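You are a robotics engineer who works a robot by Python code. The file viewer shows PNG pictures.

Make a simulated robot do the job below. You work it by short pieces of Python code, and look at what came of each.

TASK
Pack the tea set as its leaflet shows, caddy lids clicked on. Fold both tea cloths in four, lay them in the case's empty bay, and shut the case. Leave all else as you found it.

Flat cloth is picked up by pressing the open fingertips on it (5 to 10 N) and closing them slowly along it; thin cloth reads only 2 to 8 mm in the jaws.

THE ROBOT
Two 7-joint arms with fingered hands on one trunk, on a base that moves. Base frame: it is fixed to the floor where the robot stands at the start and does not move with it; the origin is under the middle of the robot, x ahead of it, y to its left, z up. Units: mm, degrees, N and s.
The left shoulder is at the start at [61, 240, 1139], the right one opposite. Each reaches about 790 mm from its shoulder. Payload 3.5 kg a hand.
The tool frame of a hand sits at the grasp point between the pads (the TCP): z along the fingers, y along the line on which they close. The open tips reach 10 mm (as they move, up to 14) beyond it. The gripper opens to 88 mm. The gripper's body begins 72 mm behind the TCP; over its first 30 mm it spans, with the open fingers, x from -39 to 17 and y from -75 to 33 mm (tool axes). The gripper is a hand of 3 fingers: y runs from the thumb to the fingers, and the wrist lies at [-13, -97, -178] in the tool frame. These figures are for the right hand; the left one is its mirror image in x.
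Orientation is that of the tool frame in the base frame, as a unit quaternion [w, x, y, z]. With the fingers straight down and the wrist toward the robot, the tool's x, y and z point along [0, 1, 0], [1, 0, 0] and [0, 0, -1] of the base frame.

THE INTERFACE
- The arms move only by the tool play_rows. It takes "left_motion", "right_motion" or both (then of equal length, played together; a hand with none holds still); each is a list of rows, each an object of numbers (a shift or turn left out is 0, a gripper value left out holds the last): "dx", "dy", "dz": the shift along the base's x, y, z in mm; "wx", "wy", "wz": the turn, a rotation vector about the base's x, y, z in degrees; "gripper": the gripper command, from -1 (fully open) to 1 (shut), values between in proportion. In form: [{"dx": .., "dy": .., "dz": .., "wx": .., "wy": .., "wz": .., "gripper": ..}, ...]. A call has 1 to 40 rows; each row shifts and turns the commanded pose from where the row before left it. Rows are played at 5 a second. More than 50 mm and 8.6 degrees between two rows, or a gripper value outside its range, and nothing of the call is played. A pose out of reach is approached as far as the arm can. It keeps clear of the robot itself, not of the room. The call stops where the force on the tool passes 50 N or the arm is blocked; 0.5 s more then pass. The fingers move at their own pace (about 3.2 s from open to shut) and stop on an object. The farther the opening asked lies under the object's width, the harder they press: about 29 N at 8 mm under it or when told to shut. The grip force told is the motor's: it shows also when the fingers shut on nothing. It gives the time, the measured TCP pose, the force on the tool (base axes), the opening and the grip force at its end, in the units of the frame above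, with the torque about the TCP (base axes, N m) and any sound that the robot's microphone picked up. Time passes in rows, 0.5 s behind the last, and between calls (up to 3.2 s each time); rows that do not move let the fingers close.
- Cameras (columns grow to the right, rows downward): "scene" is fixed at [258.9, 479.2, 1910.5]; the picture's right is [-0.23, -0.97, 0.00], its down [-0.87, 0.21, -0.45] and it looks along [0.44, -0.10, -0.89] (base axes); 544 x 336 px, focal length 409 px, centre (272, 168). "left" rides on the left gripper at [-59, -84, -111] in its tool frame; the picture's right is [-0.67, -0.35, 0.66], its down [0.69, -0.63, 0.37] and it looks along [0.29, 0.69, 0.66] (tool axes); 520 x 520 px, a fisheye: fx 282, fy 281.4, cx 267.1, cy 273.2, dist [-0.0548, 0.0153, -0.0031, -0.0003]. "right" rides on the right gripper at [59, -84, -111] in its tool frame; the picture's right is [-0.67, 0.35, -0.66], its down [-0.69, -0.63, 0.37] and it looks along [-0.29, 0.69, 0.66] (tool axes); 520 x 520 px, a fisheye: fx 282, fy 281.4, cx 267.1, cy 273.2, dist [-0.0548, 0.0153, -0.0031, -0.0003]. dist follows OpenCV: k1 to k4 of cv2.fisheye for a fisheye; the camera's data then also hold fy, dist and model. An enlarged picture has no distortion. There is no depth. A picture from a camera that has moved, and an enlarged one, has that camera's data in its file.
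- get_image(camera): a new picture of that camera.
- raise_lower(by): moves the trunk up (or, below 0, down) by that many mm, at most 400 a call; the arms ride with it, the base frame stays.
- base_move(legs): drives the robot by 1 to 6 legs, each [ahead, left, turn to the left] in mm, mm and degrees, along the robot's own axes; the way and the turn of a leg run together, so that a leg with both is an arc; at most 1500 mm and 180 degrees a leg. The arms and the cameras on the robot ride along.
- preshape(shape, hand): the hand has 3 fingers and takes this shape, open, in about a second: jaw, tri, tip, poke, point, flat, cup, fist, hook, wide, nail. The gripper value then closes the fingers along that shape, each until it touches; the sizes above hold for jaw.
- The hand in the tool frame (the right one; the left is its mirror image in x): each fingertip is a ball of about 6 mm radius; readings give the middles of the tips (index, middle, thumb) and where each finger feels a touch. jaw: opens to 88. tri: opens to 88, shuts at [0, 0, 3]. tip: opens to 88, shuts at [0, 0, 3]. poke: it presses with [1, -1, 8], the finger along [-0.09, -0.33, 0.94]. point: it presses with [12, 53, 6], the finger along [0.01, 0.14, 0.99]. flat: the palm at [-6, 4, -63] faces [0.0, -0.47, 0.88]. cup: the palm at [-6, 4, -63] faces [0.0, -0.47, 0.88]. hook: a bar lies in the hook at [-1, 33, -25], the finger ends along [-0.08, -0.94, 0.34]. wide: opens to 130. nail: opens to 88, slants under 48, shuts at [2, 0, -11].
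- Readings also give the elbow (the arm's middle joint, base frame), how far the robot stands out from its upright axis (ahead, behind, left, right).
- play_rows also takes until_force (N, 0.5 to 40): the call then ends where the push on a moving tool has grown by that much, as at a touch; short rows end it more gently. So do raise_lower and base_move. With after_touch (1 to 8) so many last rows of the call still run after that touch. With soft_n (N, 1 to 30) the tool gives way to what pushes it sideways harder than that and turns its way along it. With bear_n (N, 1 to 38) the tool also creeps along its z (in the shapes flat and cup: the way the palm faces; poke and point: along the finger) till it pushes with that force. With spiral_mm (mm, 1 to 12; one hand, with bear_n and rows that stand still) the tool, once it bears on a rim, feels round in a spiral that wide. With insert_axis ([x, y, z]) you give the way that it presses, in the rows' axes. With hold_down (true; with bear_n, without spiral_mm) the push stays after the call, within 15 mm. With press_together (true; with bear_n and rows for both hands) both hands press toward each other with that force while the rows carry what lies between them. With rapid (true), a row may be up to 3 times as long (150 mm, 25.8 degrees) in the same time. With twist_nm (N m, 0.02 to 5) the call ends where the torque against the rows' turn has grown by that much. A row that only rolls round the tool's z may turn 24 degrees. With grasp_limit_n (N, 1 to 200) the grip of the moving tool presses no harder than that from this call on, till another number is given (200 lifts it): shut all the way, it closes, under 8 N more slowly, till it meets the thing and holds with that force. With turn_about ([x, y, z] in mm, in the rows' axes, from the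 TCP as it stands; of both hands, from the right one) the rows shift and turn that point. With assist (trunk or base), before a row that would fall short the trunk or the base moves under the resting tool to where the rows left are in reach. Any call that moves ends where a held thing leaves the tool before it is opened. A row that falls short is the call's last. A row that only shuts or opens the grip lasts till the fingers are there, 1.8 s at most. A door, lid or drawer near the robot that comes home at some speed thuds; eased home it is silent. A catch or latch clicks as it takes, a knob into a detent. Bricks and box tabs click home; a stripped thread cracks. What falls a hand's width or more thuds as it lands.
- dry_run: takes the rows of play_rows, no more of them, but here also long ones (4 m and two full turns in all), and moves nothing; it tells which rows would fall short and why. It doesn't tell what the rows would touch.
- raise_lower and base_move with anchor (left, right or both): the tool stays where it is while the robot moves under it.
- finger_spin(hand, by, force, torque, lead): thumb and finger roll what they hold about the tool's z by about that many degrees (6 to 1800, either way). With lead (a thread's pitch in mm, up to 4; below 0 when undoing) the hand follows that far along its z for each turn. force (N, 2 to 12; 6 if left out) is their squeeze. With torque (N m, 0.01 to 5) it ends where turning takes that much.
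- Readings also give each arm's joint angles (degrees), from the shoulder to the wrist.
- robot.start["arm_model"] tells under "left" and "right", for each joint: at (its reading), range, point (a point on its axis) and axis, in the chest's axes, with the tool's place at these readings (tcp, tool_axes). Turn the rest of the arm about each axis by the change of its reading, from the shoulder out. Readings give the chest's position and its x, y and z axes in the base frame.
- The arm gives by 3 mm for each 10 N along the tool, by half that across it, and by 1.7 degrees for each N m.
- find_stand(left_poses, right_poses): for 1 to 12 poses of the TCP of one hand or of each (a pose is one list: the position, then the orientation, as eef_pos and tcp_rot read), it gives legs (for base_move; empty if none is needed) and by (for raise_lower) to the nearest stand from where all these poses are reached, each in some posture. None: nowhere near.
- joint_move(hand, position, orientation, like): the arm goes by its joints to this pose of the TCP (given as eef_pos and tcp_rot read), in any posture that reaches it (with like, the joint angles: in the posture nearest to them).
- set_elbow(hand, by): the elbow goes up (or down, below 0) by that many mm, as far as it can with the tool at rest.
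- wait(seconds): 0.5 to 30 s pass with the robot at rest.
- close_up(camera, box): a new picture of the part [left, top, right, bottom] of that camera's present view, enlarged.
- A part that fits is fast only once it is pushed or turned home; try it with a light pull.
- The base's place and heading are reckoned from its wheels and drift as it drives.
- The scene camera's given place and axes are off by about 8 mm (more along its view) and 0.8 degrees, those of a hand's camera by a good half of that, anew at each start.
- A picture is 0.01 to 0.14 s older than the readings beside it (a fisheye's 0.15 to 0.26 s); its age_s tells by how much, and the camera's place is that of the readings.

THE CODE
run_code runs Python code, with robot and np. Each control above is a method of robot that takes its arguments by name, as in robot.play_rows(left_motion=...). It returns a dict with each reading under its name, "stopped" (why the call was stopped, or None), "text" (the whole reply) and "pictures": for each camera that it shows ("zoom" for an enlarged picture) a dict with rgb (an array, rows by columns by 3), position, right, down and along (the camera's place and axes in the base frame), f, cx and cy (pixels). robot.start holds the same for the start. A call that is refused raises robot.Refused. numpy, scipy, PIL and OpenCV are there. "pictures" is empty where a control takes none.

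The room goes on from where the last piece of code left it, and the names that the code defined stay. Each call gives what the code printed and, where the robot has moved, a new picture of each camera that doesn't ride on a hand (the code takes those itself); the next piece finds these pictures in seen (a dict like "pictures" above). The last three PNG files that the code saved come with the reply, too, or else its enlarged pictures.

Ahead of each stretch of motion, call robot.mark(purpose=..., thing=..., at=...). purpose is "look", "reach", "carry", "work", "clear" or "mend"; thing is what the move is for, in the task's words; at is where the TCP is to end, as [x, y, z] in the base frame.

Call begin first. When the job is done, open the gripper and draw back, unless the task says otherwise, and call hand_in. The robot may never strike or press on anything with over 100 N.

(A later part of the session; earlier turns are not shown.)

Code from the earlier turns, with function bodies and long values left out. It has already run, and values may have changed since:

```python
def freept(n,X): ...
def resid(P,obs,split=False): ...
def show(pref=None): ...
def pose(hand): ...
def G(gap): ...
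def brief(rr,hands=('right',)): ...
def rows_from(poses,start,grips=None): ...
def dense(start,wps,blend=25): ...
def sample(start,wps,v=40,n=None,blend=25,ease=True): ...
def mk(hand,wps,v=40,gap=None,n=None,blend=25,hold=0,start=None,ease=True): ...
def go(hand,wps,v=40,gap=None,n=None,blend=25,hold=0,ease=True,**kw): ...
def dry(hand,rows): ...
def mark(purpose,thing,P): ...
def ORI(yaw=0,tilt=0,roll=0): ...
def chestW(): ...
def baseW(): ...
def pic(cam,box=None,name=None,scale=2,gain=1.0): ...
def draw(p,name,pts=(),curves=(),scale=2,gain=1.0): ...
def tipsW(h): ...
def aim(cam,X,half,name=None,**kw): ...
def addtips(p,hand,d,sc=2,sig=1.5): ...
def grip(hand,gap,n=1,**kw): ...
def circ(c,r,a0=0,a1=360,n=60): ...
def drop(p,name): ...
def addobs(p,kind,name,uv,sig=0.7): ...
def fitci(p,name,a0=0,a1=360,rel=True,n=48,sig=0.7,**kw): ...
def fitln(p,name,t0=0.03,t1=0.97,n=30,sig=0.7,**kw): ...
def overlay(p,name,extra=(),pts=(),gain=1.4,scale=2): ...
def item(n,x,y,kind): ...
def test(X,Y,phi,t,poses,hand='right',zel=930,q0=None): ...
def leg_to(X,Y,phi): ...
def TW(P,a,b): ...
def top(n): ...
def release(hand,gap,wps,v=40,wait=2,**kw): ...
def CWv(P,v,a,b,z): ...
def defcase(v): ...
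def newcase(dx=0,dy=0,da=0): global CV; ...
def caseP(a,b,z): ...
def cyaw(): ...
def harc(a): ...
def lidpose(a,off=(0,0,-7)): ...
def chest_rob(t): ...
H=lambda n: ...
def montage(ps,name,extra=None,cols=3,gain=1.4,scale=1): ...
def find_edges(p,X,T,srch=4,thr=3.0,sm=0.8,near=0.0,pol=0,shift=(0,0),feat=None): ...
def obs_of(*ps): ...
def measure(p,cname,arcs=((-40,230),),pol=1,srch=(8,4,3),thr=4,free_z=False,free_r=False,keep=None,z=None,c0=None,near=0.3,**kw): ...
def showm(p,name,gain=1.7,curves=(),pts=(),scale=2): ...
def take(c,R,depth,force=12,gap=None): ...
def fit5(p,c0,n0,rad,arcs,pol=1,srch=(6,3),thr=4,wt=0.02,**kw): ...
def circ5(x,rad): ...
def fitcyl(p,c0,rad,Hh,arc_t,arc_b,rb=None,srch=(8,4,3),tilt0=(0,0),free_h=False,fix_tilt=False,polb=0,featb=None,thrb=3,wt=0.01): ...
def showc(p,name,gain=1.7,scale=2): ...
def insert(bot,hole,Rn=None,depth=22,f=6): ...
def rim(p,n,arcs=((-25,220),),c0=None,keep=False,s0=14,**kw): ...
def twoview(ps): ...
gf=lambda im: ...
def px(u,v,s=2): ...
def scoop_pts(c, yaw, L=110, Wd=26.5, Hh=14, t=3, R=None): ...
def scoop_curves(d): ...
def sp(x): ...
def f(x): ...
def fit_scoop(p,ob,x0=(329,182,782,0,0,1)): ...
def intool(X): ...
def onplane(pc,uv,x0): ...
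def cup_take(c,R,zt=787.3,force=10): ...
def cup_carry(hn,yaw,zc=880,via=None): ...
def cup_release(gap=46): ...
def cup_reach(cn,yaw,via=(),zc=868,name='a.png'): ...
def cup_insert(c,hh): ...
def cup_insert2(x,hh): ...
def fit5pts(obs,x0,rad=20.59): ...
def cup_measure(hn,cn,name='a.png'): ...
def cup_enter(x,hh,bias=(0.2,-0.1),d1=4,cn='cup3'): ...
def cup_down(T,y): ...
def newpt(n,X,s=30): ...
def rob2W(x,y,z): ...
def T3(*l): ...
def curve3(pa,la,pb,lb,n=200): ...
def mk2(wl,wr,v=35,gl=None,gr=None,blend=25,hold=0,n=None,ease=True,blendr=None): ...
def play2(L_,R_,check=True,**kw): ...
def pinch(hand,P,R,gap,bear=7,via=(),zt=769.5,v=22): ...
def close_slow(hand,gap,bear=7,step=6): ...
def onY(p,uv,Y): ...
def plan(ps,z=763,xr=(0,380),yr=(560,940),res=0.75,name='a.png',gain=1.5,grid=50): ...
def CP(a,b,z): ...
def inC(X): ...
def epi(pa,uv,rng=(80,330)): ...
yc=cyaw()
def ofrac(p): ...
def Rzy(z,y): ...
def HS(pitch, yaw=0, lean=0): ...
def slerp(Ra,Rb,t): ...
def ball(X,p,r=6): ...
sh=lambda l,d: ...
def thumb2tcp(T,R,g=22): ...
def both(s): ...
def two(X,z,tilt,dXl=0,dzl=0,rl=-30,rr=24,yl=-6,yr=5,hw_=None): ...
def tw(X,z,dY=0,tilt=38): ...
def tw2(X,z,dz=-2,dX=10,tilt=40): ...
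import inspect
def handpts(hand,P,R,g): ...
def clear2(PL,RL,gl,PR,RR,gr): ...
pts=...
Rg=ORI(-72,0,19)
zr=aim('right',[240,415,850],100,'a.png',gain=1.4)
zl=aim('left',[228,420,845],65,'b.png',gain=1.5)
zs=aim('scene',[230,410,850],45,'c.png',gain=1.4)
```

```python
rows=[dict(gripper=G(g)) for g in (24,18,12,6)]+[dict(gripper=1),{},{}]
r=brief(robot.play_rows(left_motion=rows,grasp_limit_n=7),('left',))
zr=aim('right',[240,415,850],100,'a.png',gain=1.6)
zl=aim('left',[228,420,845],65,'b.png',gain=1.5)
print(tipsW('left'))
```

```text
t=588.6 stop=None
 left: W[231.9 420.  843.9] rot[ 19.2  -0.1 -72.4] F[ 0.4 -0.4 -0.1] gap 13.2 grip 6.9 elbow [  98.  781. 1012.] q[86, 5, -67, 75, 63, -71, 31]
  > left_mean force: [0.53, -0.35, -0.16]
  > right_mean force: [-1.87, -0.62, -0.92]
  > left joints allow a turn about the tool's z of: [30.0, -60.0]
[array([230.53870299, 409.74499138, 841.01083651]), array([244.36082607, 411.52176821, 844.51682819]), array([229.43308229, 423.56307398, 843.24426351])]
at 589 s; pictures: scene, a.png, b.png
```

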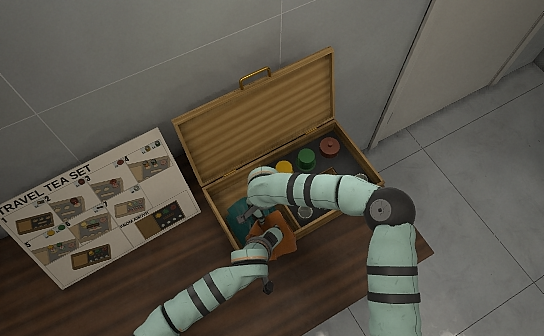

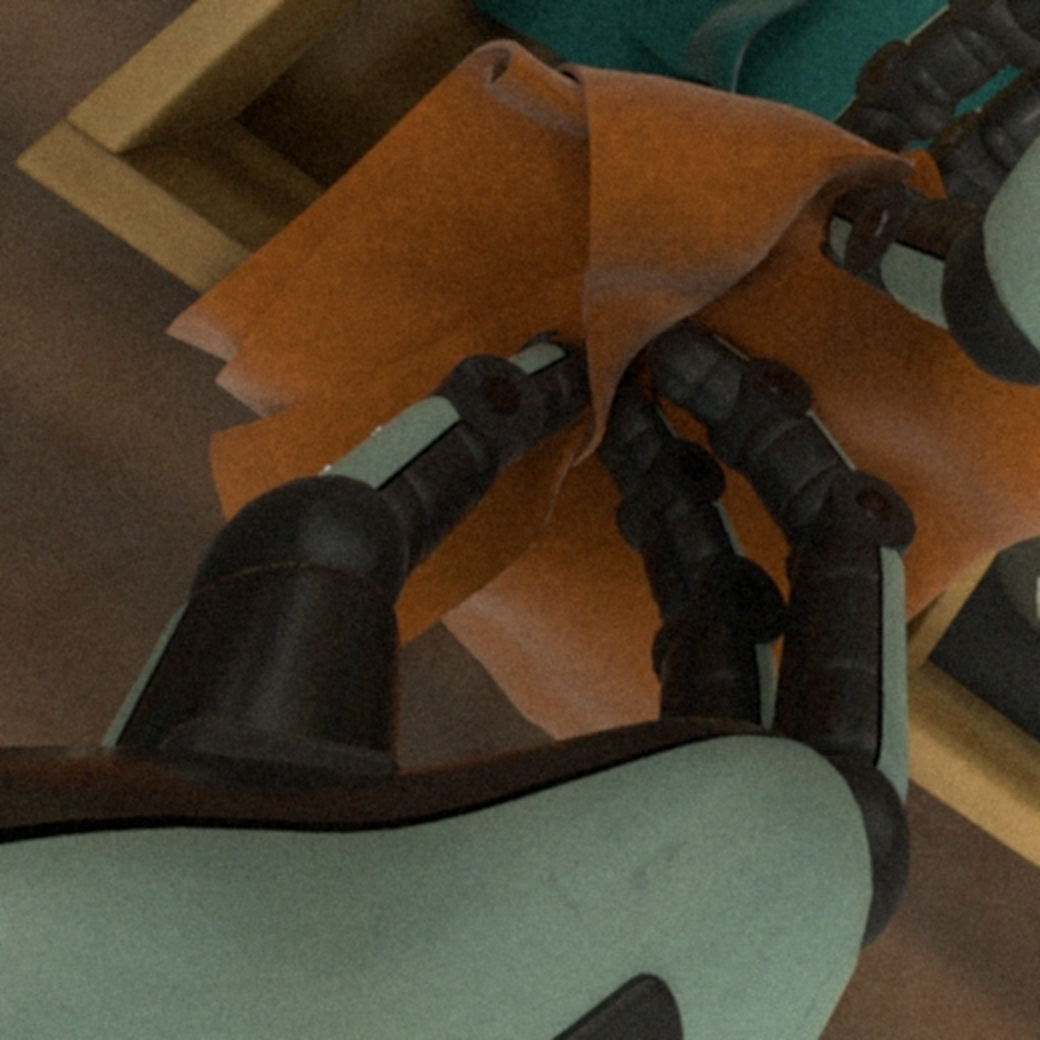

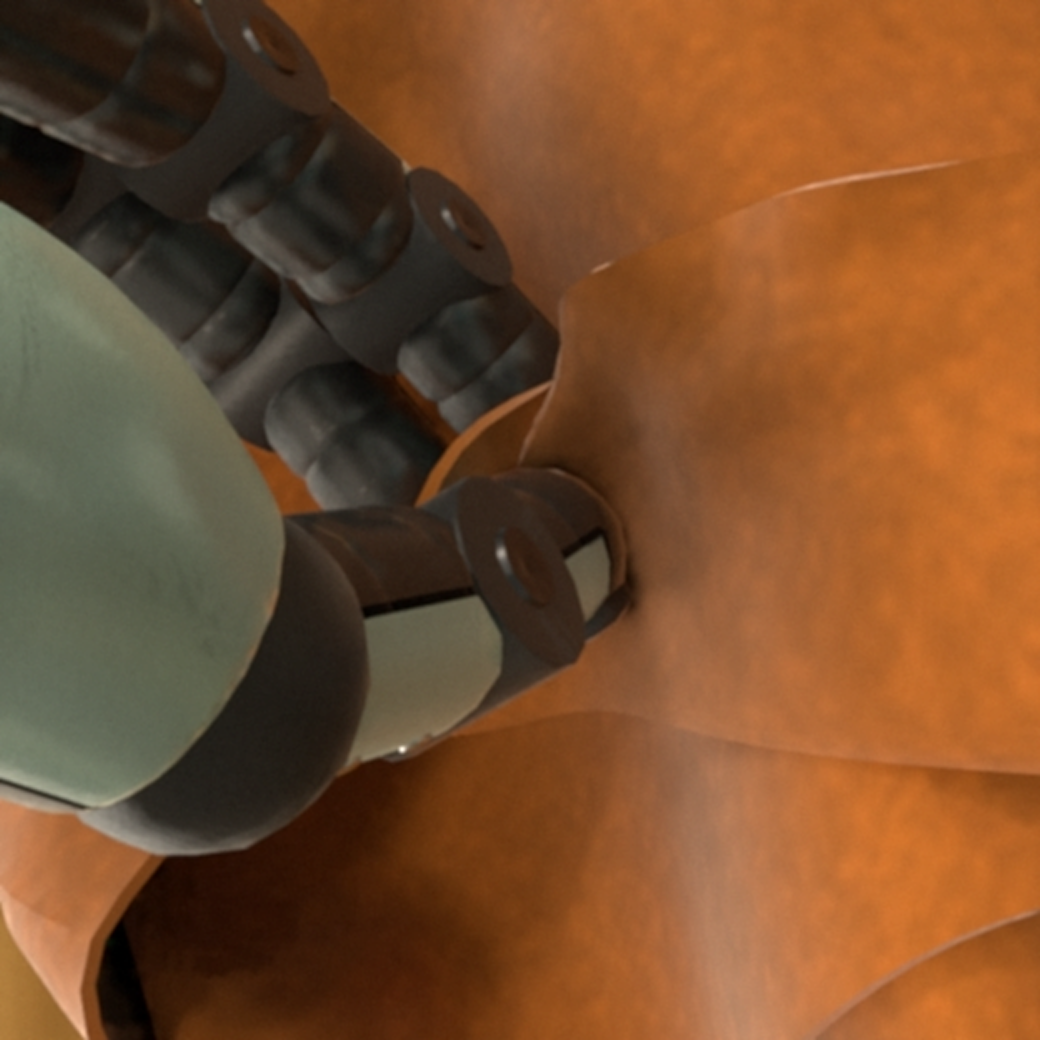

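```python
mark('mend','orange tea cloth (turn its flipped edge back)',[219,451,868])
wl=[([226,428,862],ORI(-74,10,19)),([219,451,868],ORI(-78,32,17))]
rows=mk('left',wl,v=10,blend=12); dry('left',rows)
print([clear2(p,R,5,*pose('right'),5)[0] for p,R in wl])
r=brief(robot.play_rows(left_motion=rows),('left','right'))
zr=aim('right',[235,430,850],110,'a.png',gain=1.6)
zl=aim('left',[215,440,850],100,'b.png',gain=1.5)
zs=aim('scene',[230,410,850],45,'c.png',gain=1.4)
```

```text
every row is in reach
left fingertips at the last pose, as now bent (base frame): [[558.0, 407.0, 871.0], [570.0, 413.0, 875.0], [555.0, 420.0, 866.0]]
[np.float64(16.1), np.float64(35.1)]
t=593.1 stop=None
 left: W[219.3 451.  869. ] rot[ 16.8 -31.9 -77.8] F[ 3.4 -0.5  0.1] gap 10.4 grip 6.8 elbow [ 71. 891. 933.] q[65, 20, -61, 98, 37, -39, 26]
 right: W[277.7 406.8 857.7] rot[ 0.5 29.9  1.3] F[-3.1  0.5 -0.8] gap 5.6 grip 19.5 elbow [  72.  248. 1200.] q[113, 59, -118, 90, 124, -63, 60]
  > left joints allow a turn about the tool's z of: [30.0, -50.0]
at 593 s; pictures: scene, a.png, b.png, c.png
```

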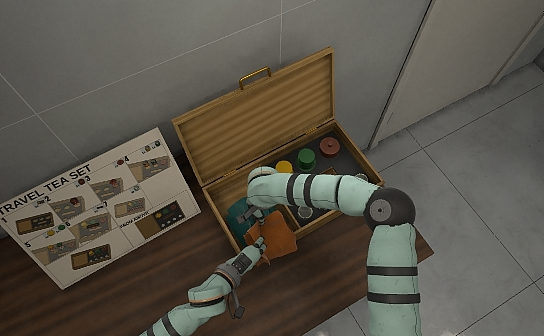

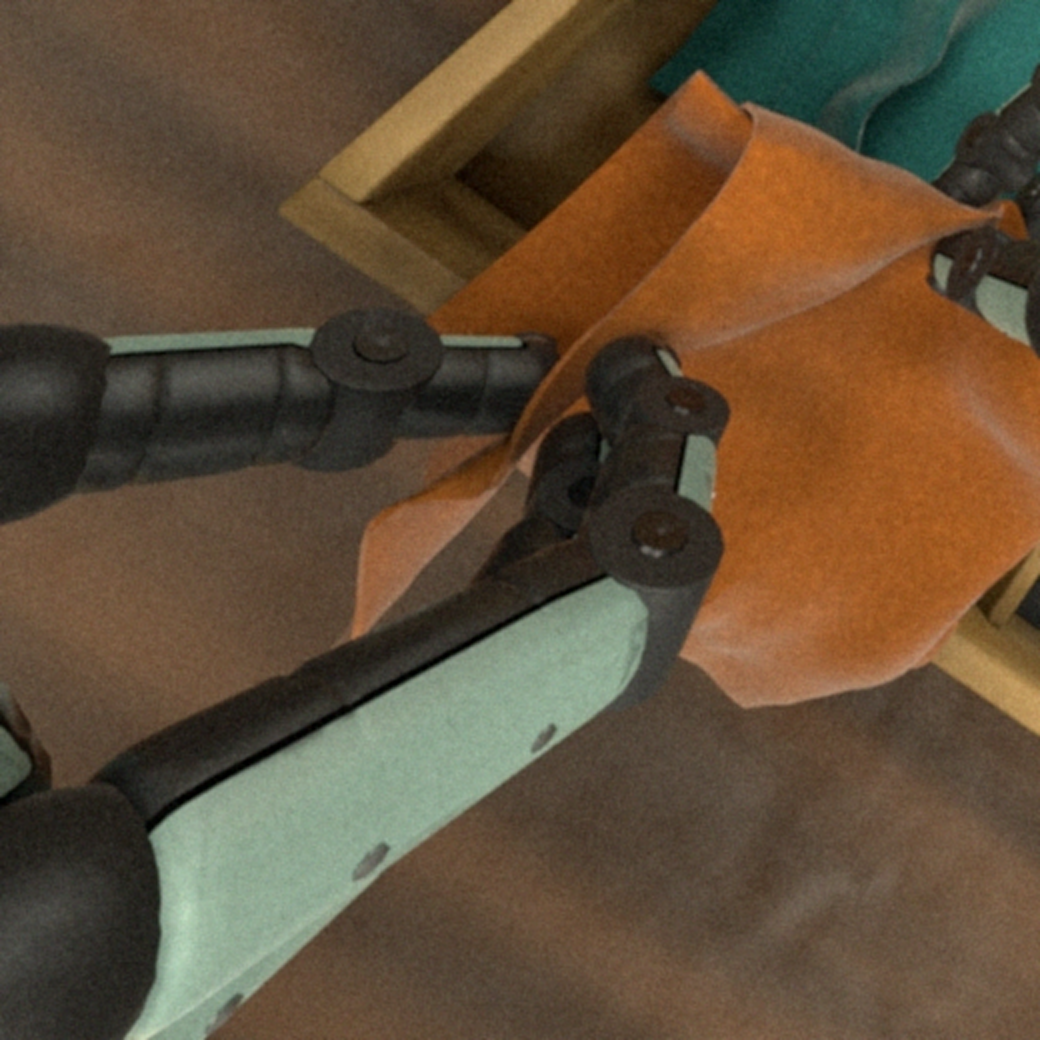

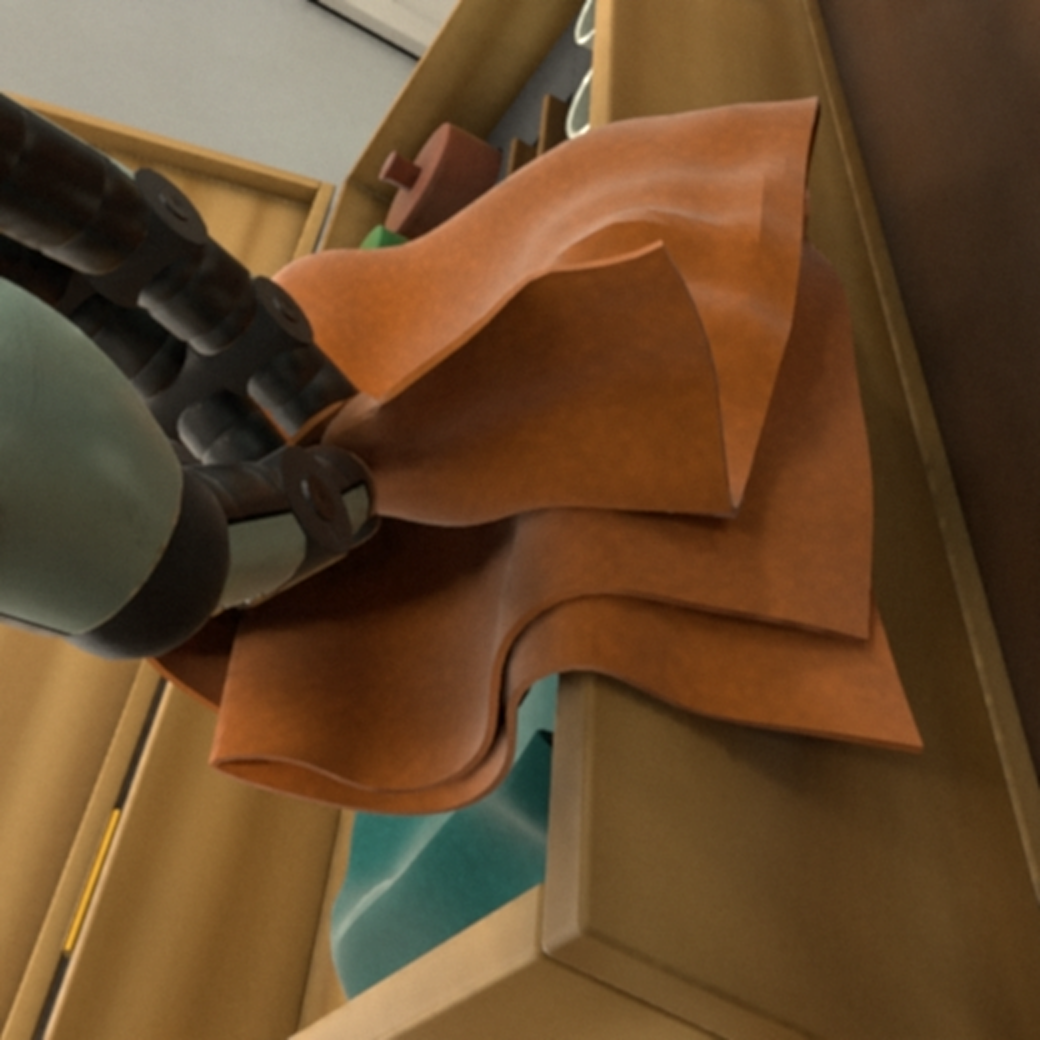

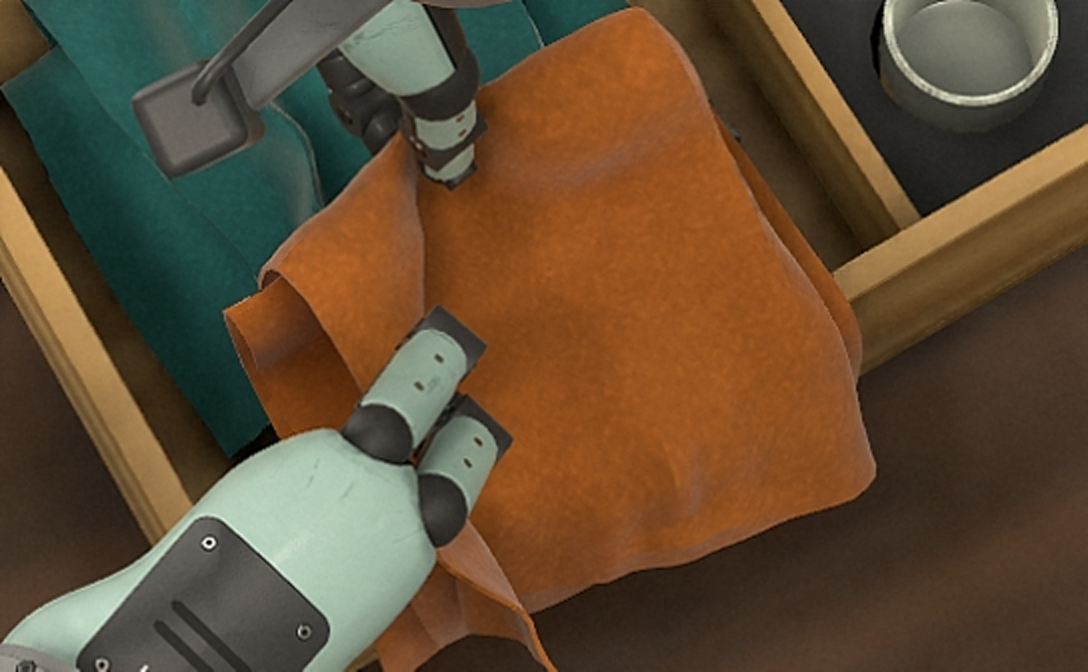

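```python
pts={'A':[(zl,(662,242)),(zs,(553,672))],
'fold end':[(zl,(735,517)),(zr,(368,525))],
'B':[(zl,(867,637)),(zs,(412,672))],
'inner apex':[(zl,(212,765)),(zr,(698,72)),(zs,(224,312))],
'outer apex':[(zr,(748,105)),(zs,(262,275))],
'foldcorner':[(zl,(818,98)),(zr,(745,706)),(zs,(872,478))],
}
for k,l in pts.items():
    X,e=T3(*l); print(k,X.round(1),np.round(e,1))
zs=aim('scene',[200,430,850],55,'c.png',gain=1.4)
print(tipsW('left'))
```

```text
A [165.6 445.1 852.8] [0.9 0.9]
fold end [181.6 453.3 831.6] [6.8 6.8]
B [187.  466.  811.8] [1.4 1.4]
inner apex [268.3 467.7 857.3] [1.1 2.4 1.9]
outer apex [271.1 456.6 853.9] [1.1 1.1]
foldcorner [176.7 357.6 812.3] [1.5 0.5 1.5]
[array([217.95753165, 441.01494067, 871.20487648]), array([230.5408526 , 444.38090258, 875.06756134]), array([218.48499263, 454.44254759, 866.75615109])]
at 593 s; pictures: c.png
```

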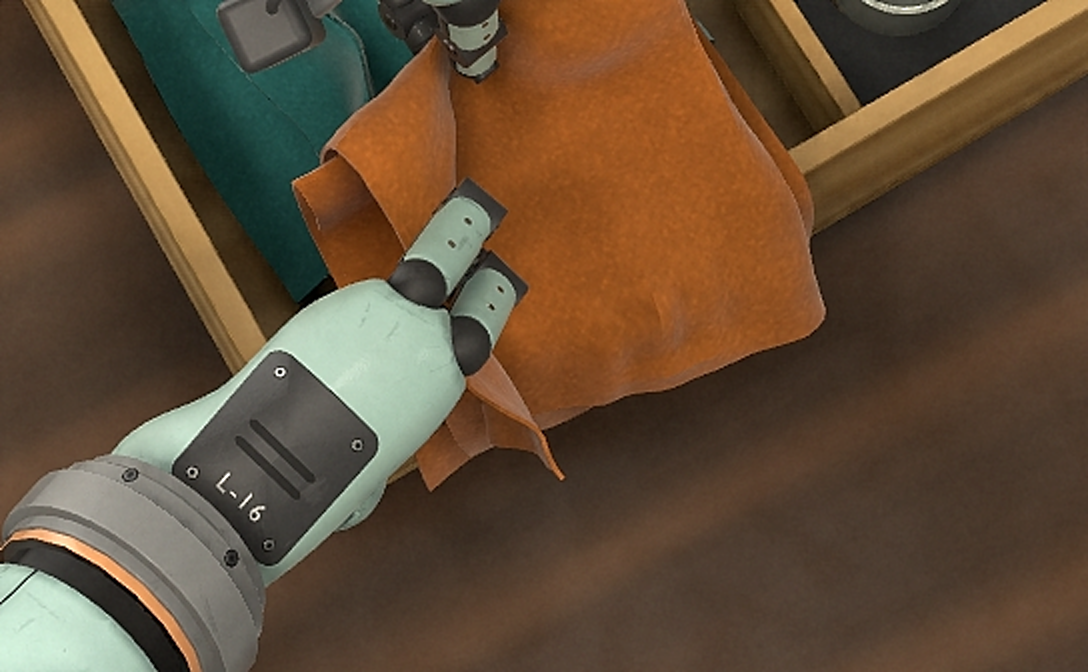

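```python
mark('mend','orange tea cloth (turn its flipped edge back)',[223,465,861])
wl=[([223,465,861],ORI(-88,58,12))]
rows=mk('left',wl,v=14,blend=12); dry('left',rows)
r=brief(robot.play_rows(left_motion=rows),('left','right'))
zr=aim('right',[225,440,850],120,'a.png',gain=1.6)
zl=aim('left',[205,450,845],100,'b.png',gain=1.5)
zs=aim('scene',[210,430,850],55,'c.png',gain=1.4)
```

```text
every row is in reach
left fingertips at the last pose, as now bent (base frame): [[556.0, 423.0, 867.0], [568.0, 428.0, 869.0], [557.0, 433.0, 857.0]]
t=596.0 stop=None
 left: W[221.9 464.2 860.3] rot[ 11.7 -58.1 -87.6] F[ 3.8 -0.  -0.6] gap 9.6 grip 6.8 elbow [ 72. 920. 942.] q[66, 26, -73, 84, 30, 21, 12]
 right: W[277.6 407.1 857.6] rot[ 0.5 29.9  1.3] F[-3.8  1.3 -0.8] gap 5.6 grip 20.1 elbow [  72.  248. 1200.] q[113, 59, -118, 90, 124, -63, 60]
  > left joints allow a turn about the tool's z of: [170.0, -50.0]
at 596 s; pictures: scene, a.png, b.png, c.png
```

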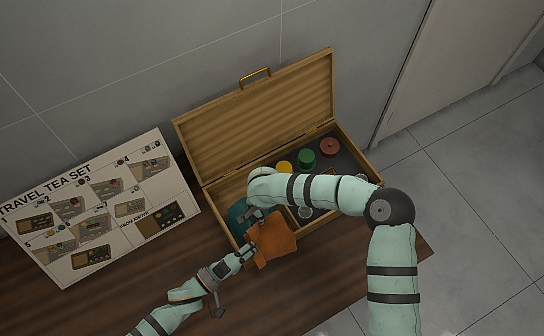

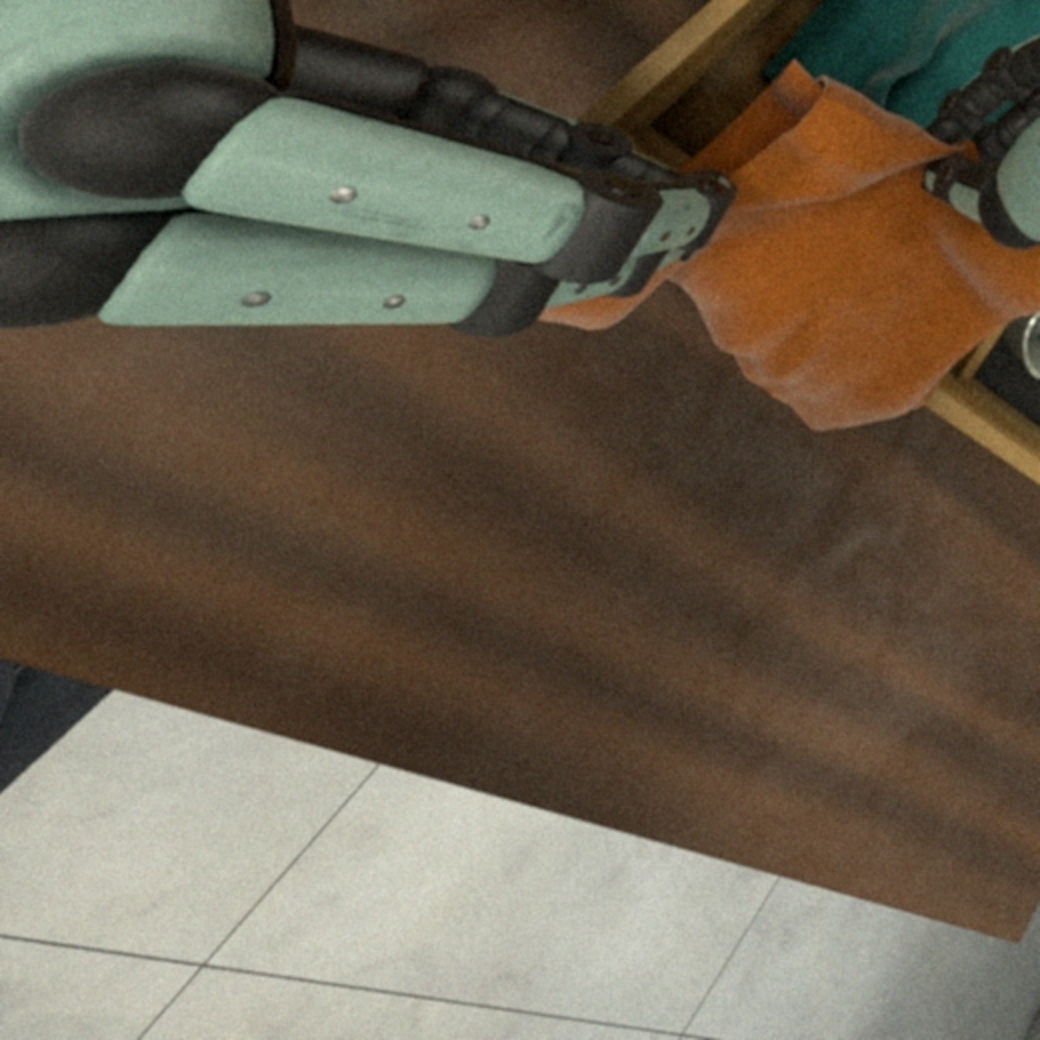

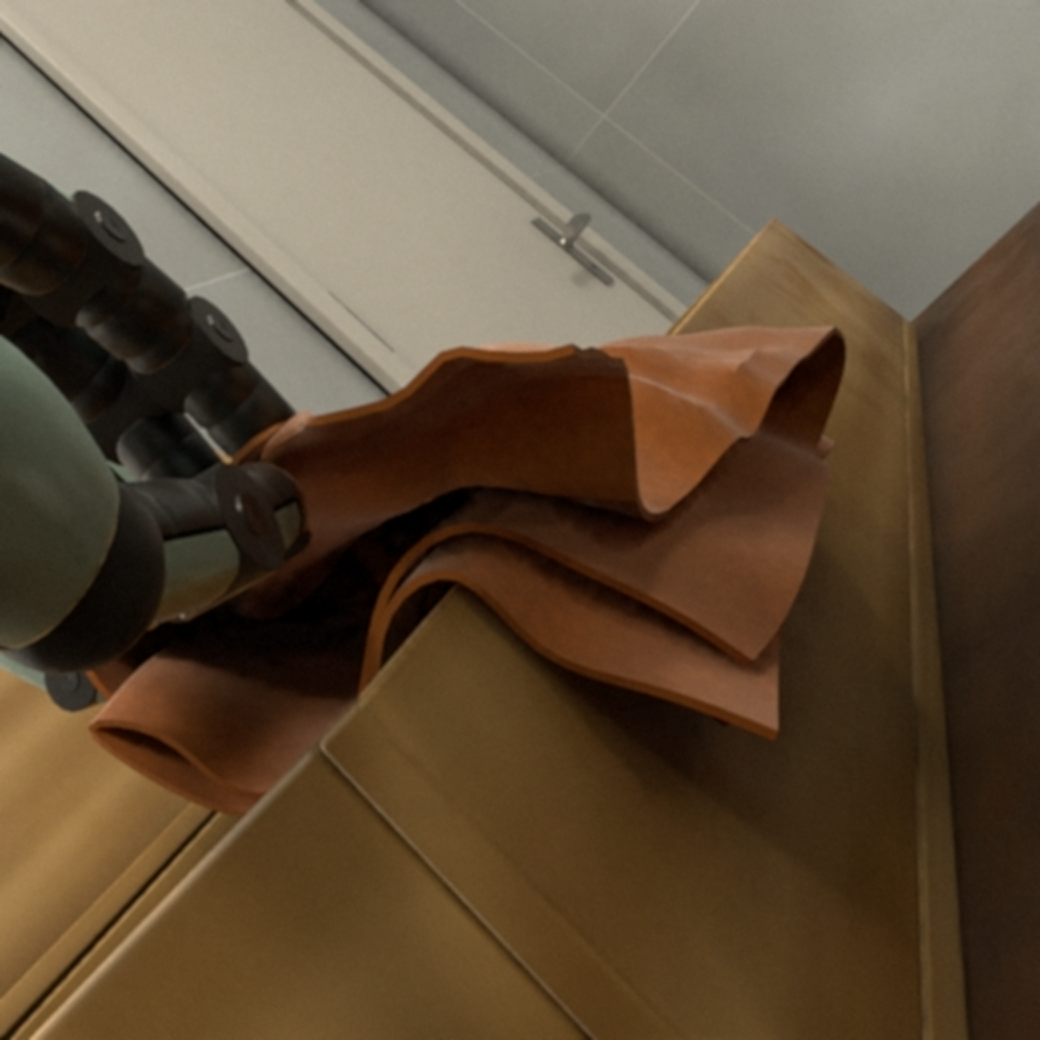

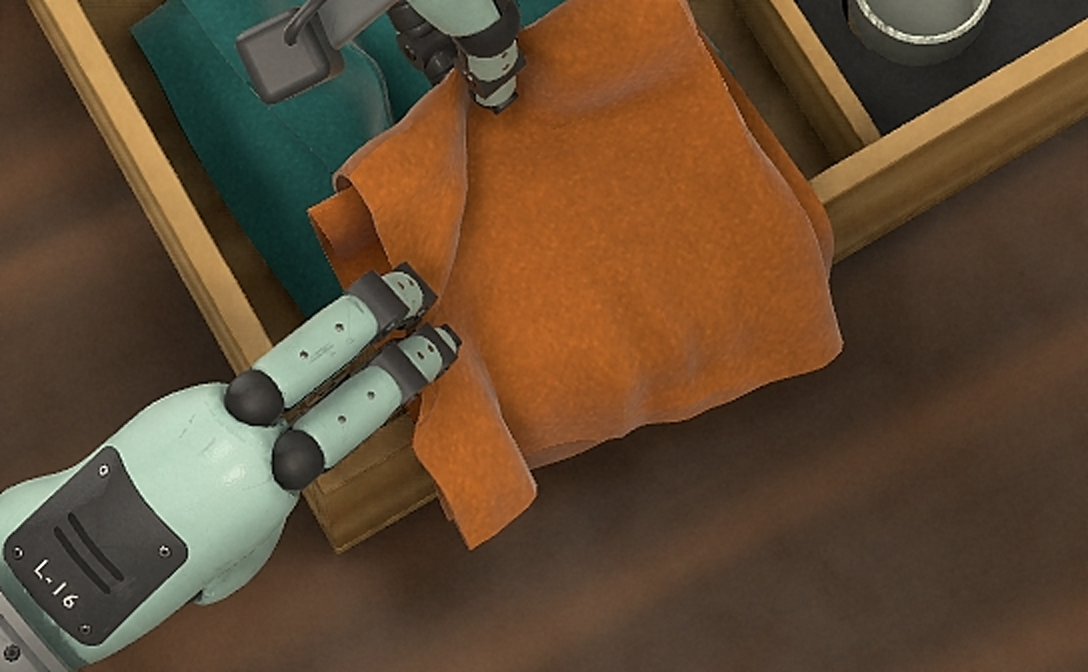

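```python
Rl=pose('left')[1]
mark('clear','orange tea cloth',[215,560,875])
st=pose('left')
rows=mk('left',[([224,467,857],Rl)],n=2,ease=False)+[dict(gripper=G(16)),{},{}]+mk('left',[([223,490,858],Rl),([215,560,875],ORI(-80,52,8))],v=14,blend=15,start=(np.array([224,467,857.]),Rl))
dry('left',rows)
r=brief(robot.play_rows(left_motion=rows),('left','right'))
zr=aim('right',[240,425,850],105,'a.png',gain=1.6)
zl=aim('left',[215,440,840],60,'b.png',gain=1.5)
zs=aim('scene',[220,420,850],50,'c.png',gain=1.4)
```

```text
every row is in reach
left fingertips at the last pose, as now bent (base frame): [[529.0, 515.0, 881.0], [541.0, 521.0, 883.0], [529.0, 526.0, 872.0]]
t=599.9 stop=None
 left: W[214.9 560.7 875.7] rot[  8.3 -51.9 -80.3] F[ 0.8 -0.5  0.3] gap 16.0 grip 0.0 elbow [  47. 1012.  964.] q[61, 44, -69, 104, 35, 9, 16]
 right: W[277.9 407.1 857.8] rot[ 0.5 29.9  1.3] F[-2.   0.3 -0.6] gap 5.6 grip 20.2 elbow [  72.  248. 1200.] q[113, 59, -118, 89, 125, -63, 60]
  > left joints allow a turn about the tool's z of: [190.0, -60.0]
at 600 s; pictures: scene, a.png, b.png, c.png
```

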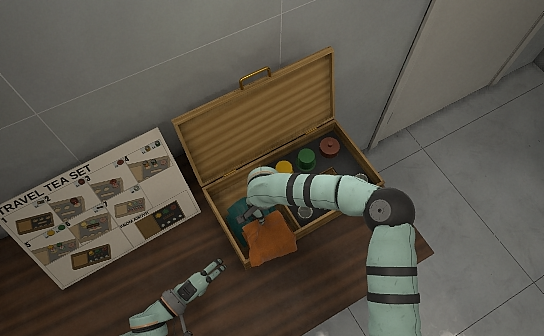

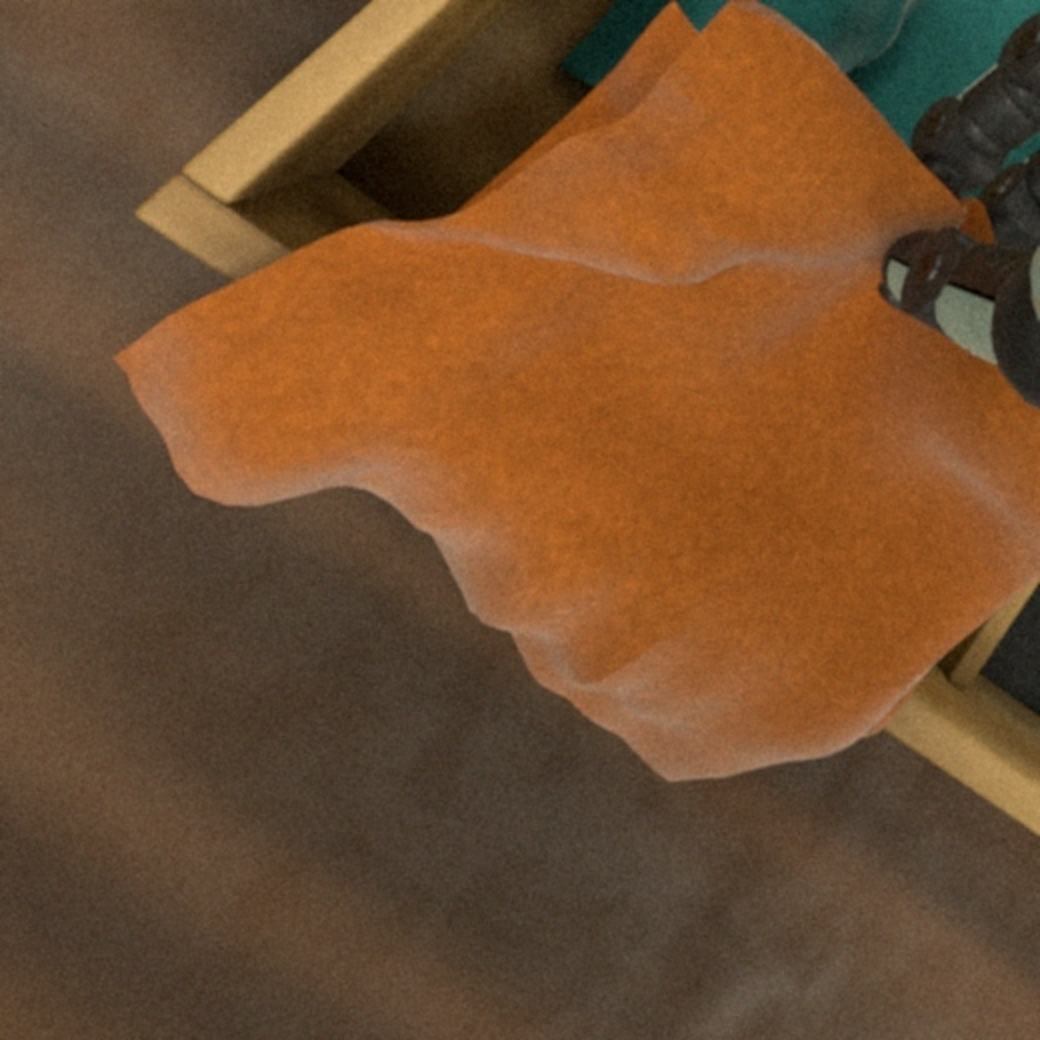

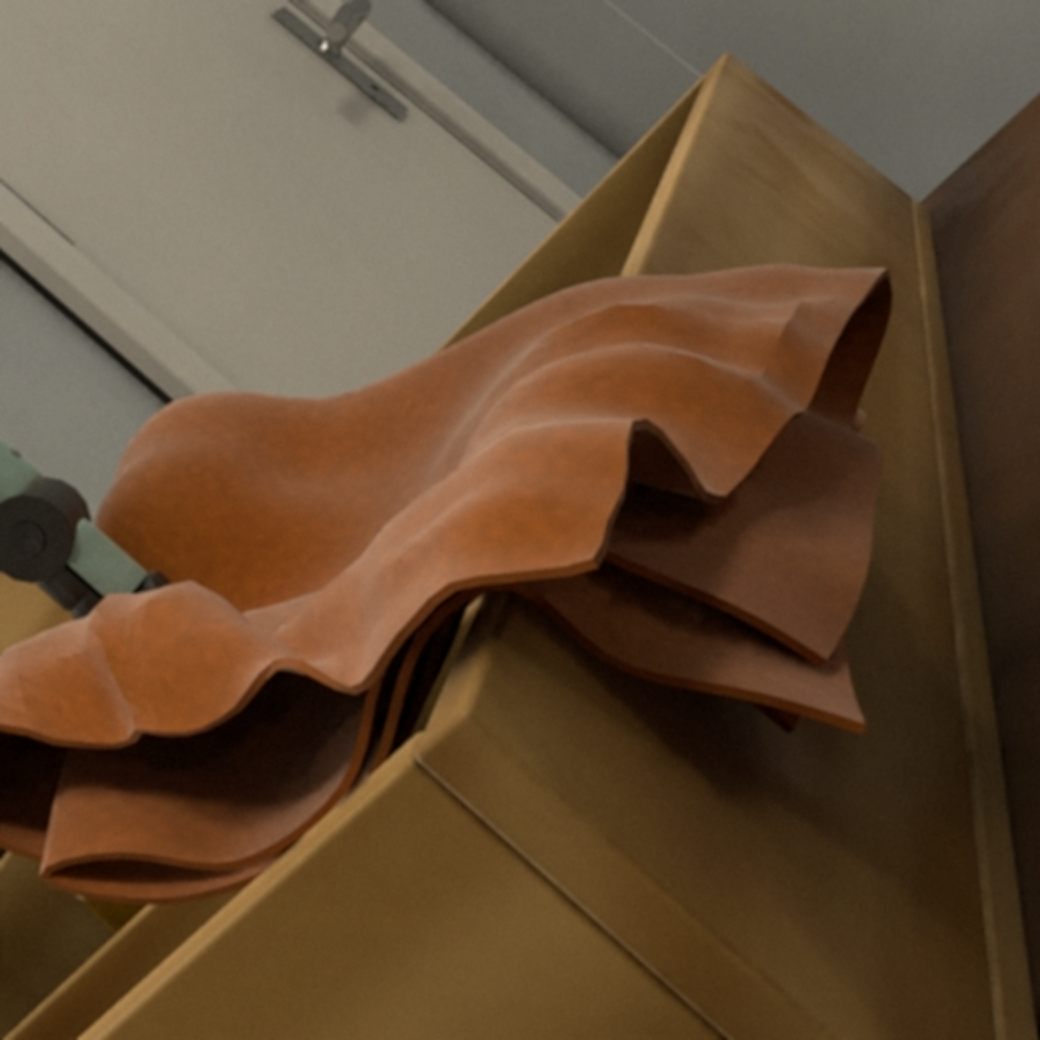

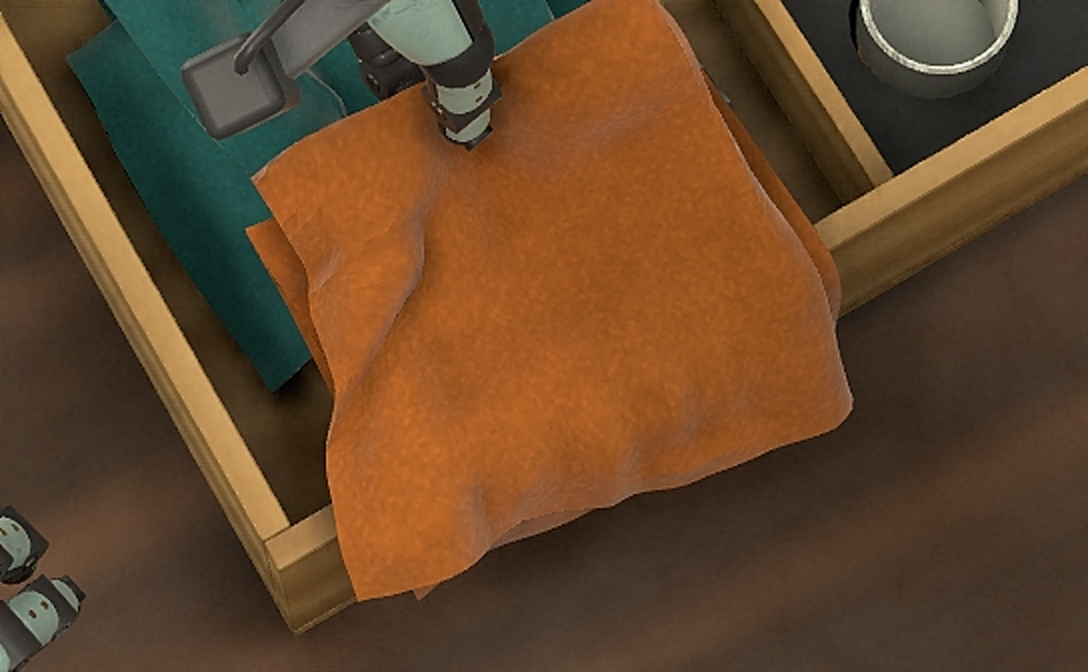

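```python
Rr=ORI(yc,-28)
wr=[([300,406,848],ORI(yc,-30)),([320,405,834],Rr)]
wl=[([190,640,935],ORI(-55,35,4)),([165,720,965],ORI(-30,25,0))]
L_,R_=mk2(wl,wr,gl=88,n=12,blend=40,blendr=10)
mark('carry','orange tea cloth',[362,405,800])
r=play2(L_,R_)
zr=aim('right',[275,415,825],115,'a.png',gain=1.6)
zl=aim('left',[270,420,820],50,'b.png',gain=1.5)
zs=aim('scene',[270,415,820],55,'c.png',gain=1.4)
```

```text
left hand would fall short: row 11, 12 (row 11: joint 4 at its end (1 is at the shoulder); short by 12.0 mm and 3.0 degrees; another posture of the arm reaches the last pose; with assist the robot looks for a place from which the rows are in reach)
left fingertips at the last pose, as now bent (base frame): [[457.0, 659.0, 968.0], [462.0, 672.0, 968.0], [433.0, 671.0, 956.0]]
right fingertips at the last pose, as now bent (base frame): [[671.0, 404.0, 828.0], [673.0, 387.0, 830.0], [665.0, 396.0, 835.0]]
at 600 s; pictures: scene, a.png, b.png, c.png
```

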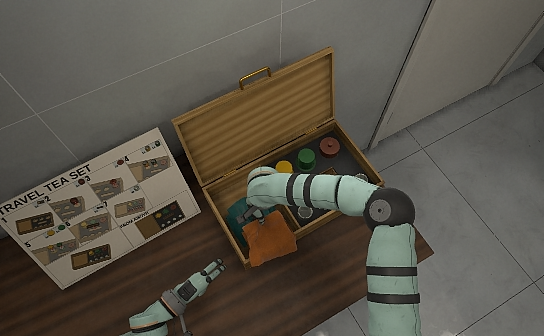

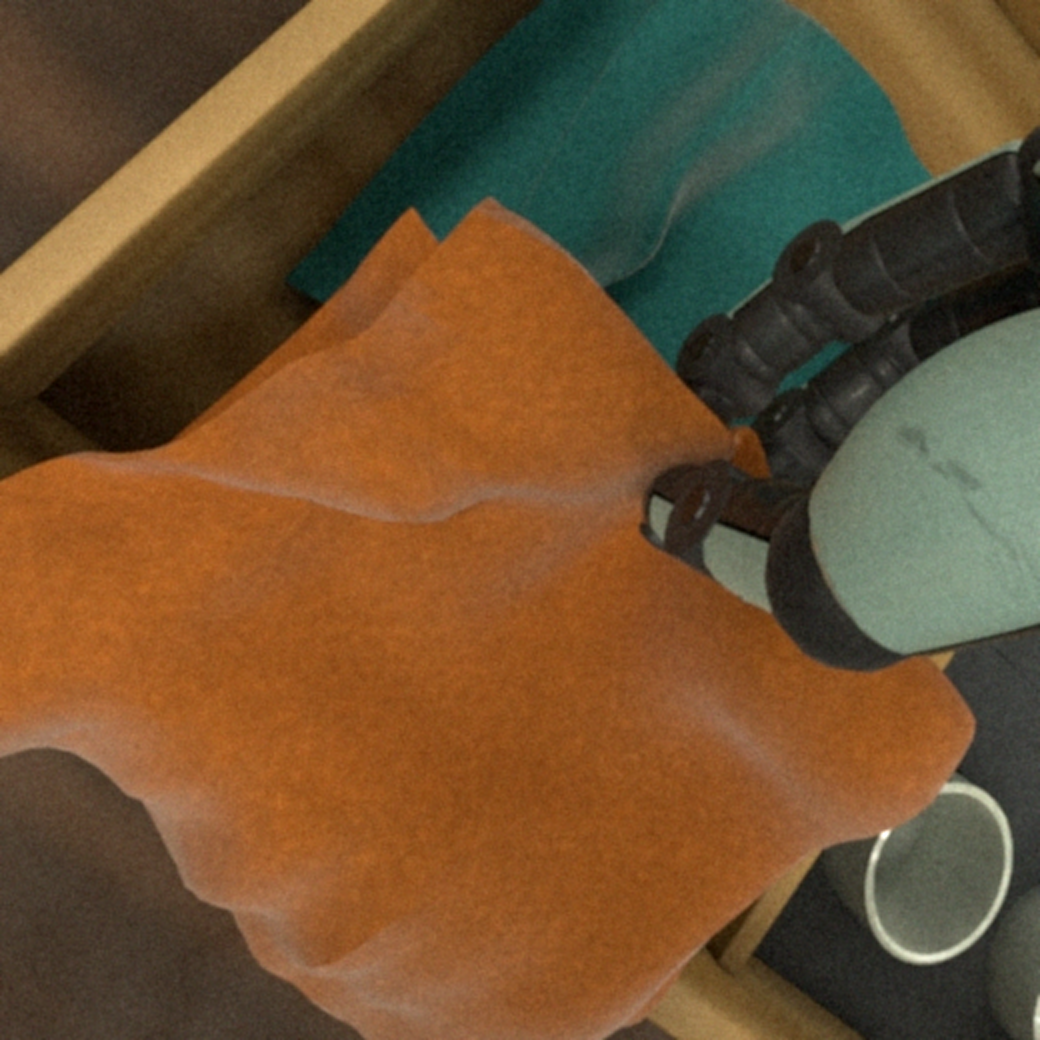

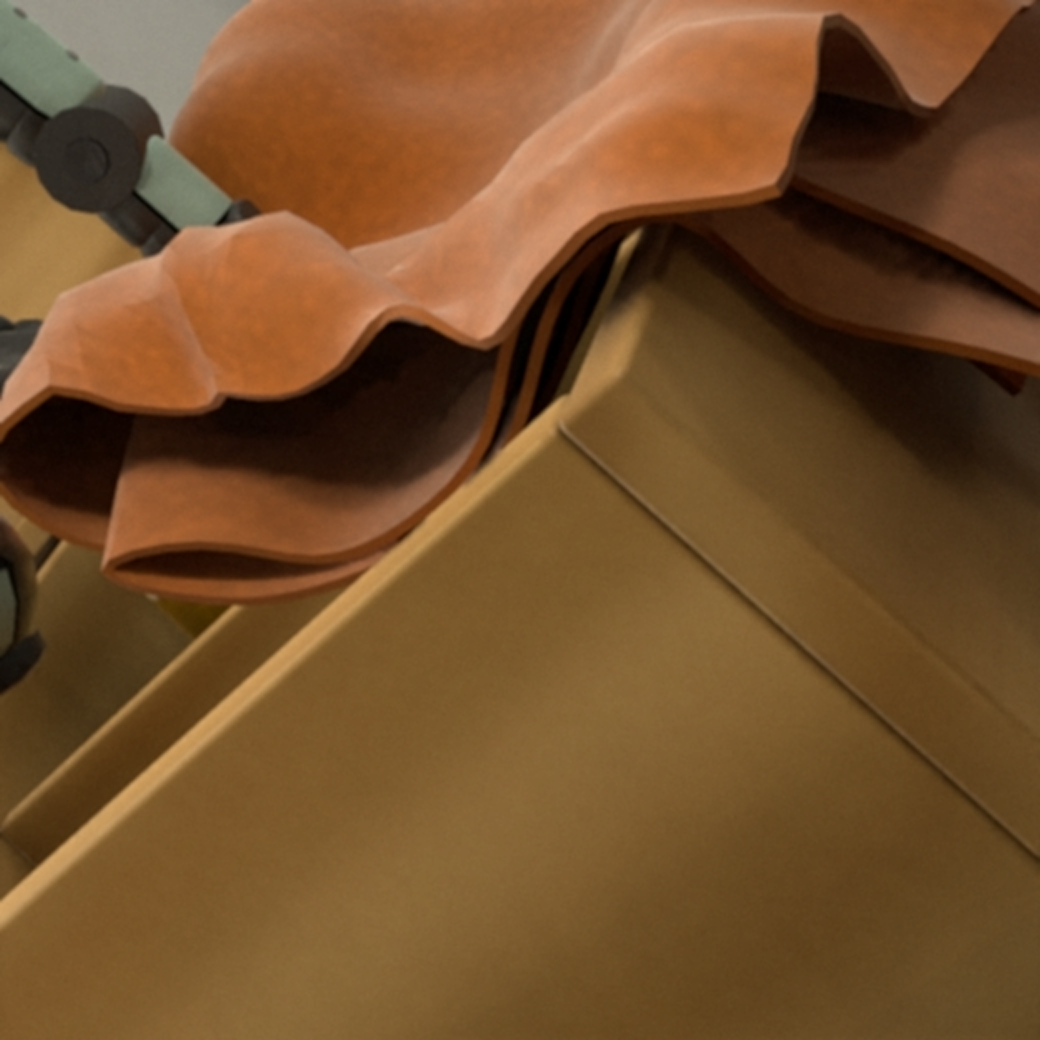

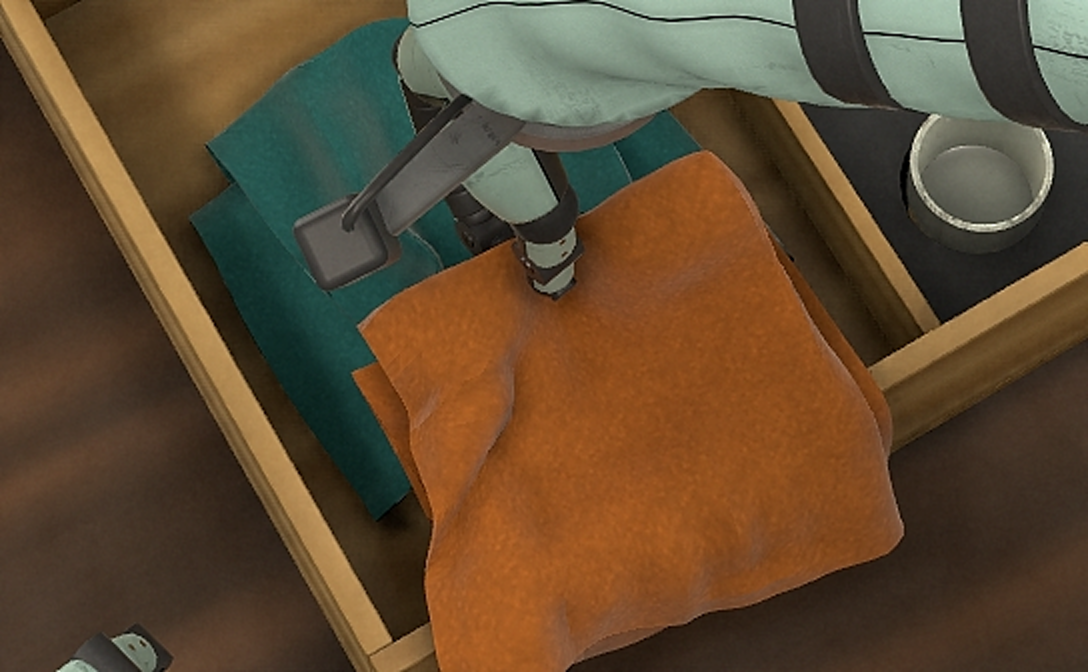

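```python
wl=[([222,690,935],ORI(-48,24,0))]
L_,R_=mk2(wl,wr,gl=88,n=12,blend=40,blendr=10)
mark('carry','orange tea cloth',[362,405,800])
r=play2(L_,R_)
zr=aim('right',[275,415,825],115,'a.png',gain=1.6)
zl=aim('left',[270,420,820],50,'b.png',gain=1.5)
zs=aim('scene',[270,415,820],55,'c.png',gain=1.4)
```

```text
t=603.4 stop=None
 left: W[223.  689.3 934.5] rot[ -0.1 -24.  -48. ] F[ 0.8 -0.5 -0.7] gap 80.8 grip 0.0 elbow [  18. 1084. 1026.] q[61, 62, -49, 128, 59, -52, 52]
 right: W[320.  405.2 833.8] rot[ 0.  28.1  1.1] F[-0.9  0.3 -0.1] gap 5.6 grip 20.2 elbow [  91.  267. 1170.] q[107, 54, -115, 77, 125, -62, 54]
  > left joints allow a turn about the tool's z of: [20.0, -80.0]
  > right joints allow a turn about the tool's z of: [90.0, -70.0]
at 606 s; pictures: scene, a.png, b.png, c.png
```

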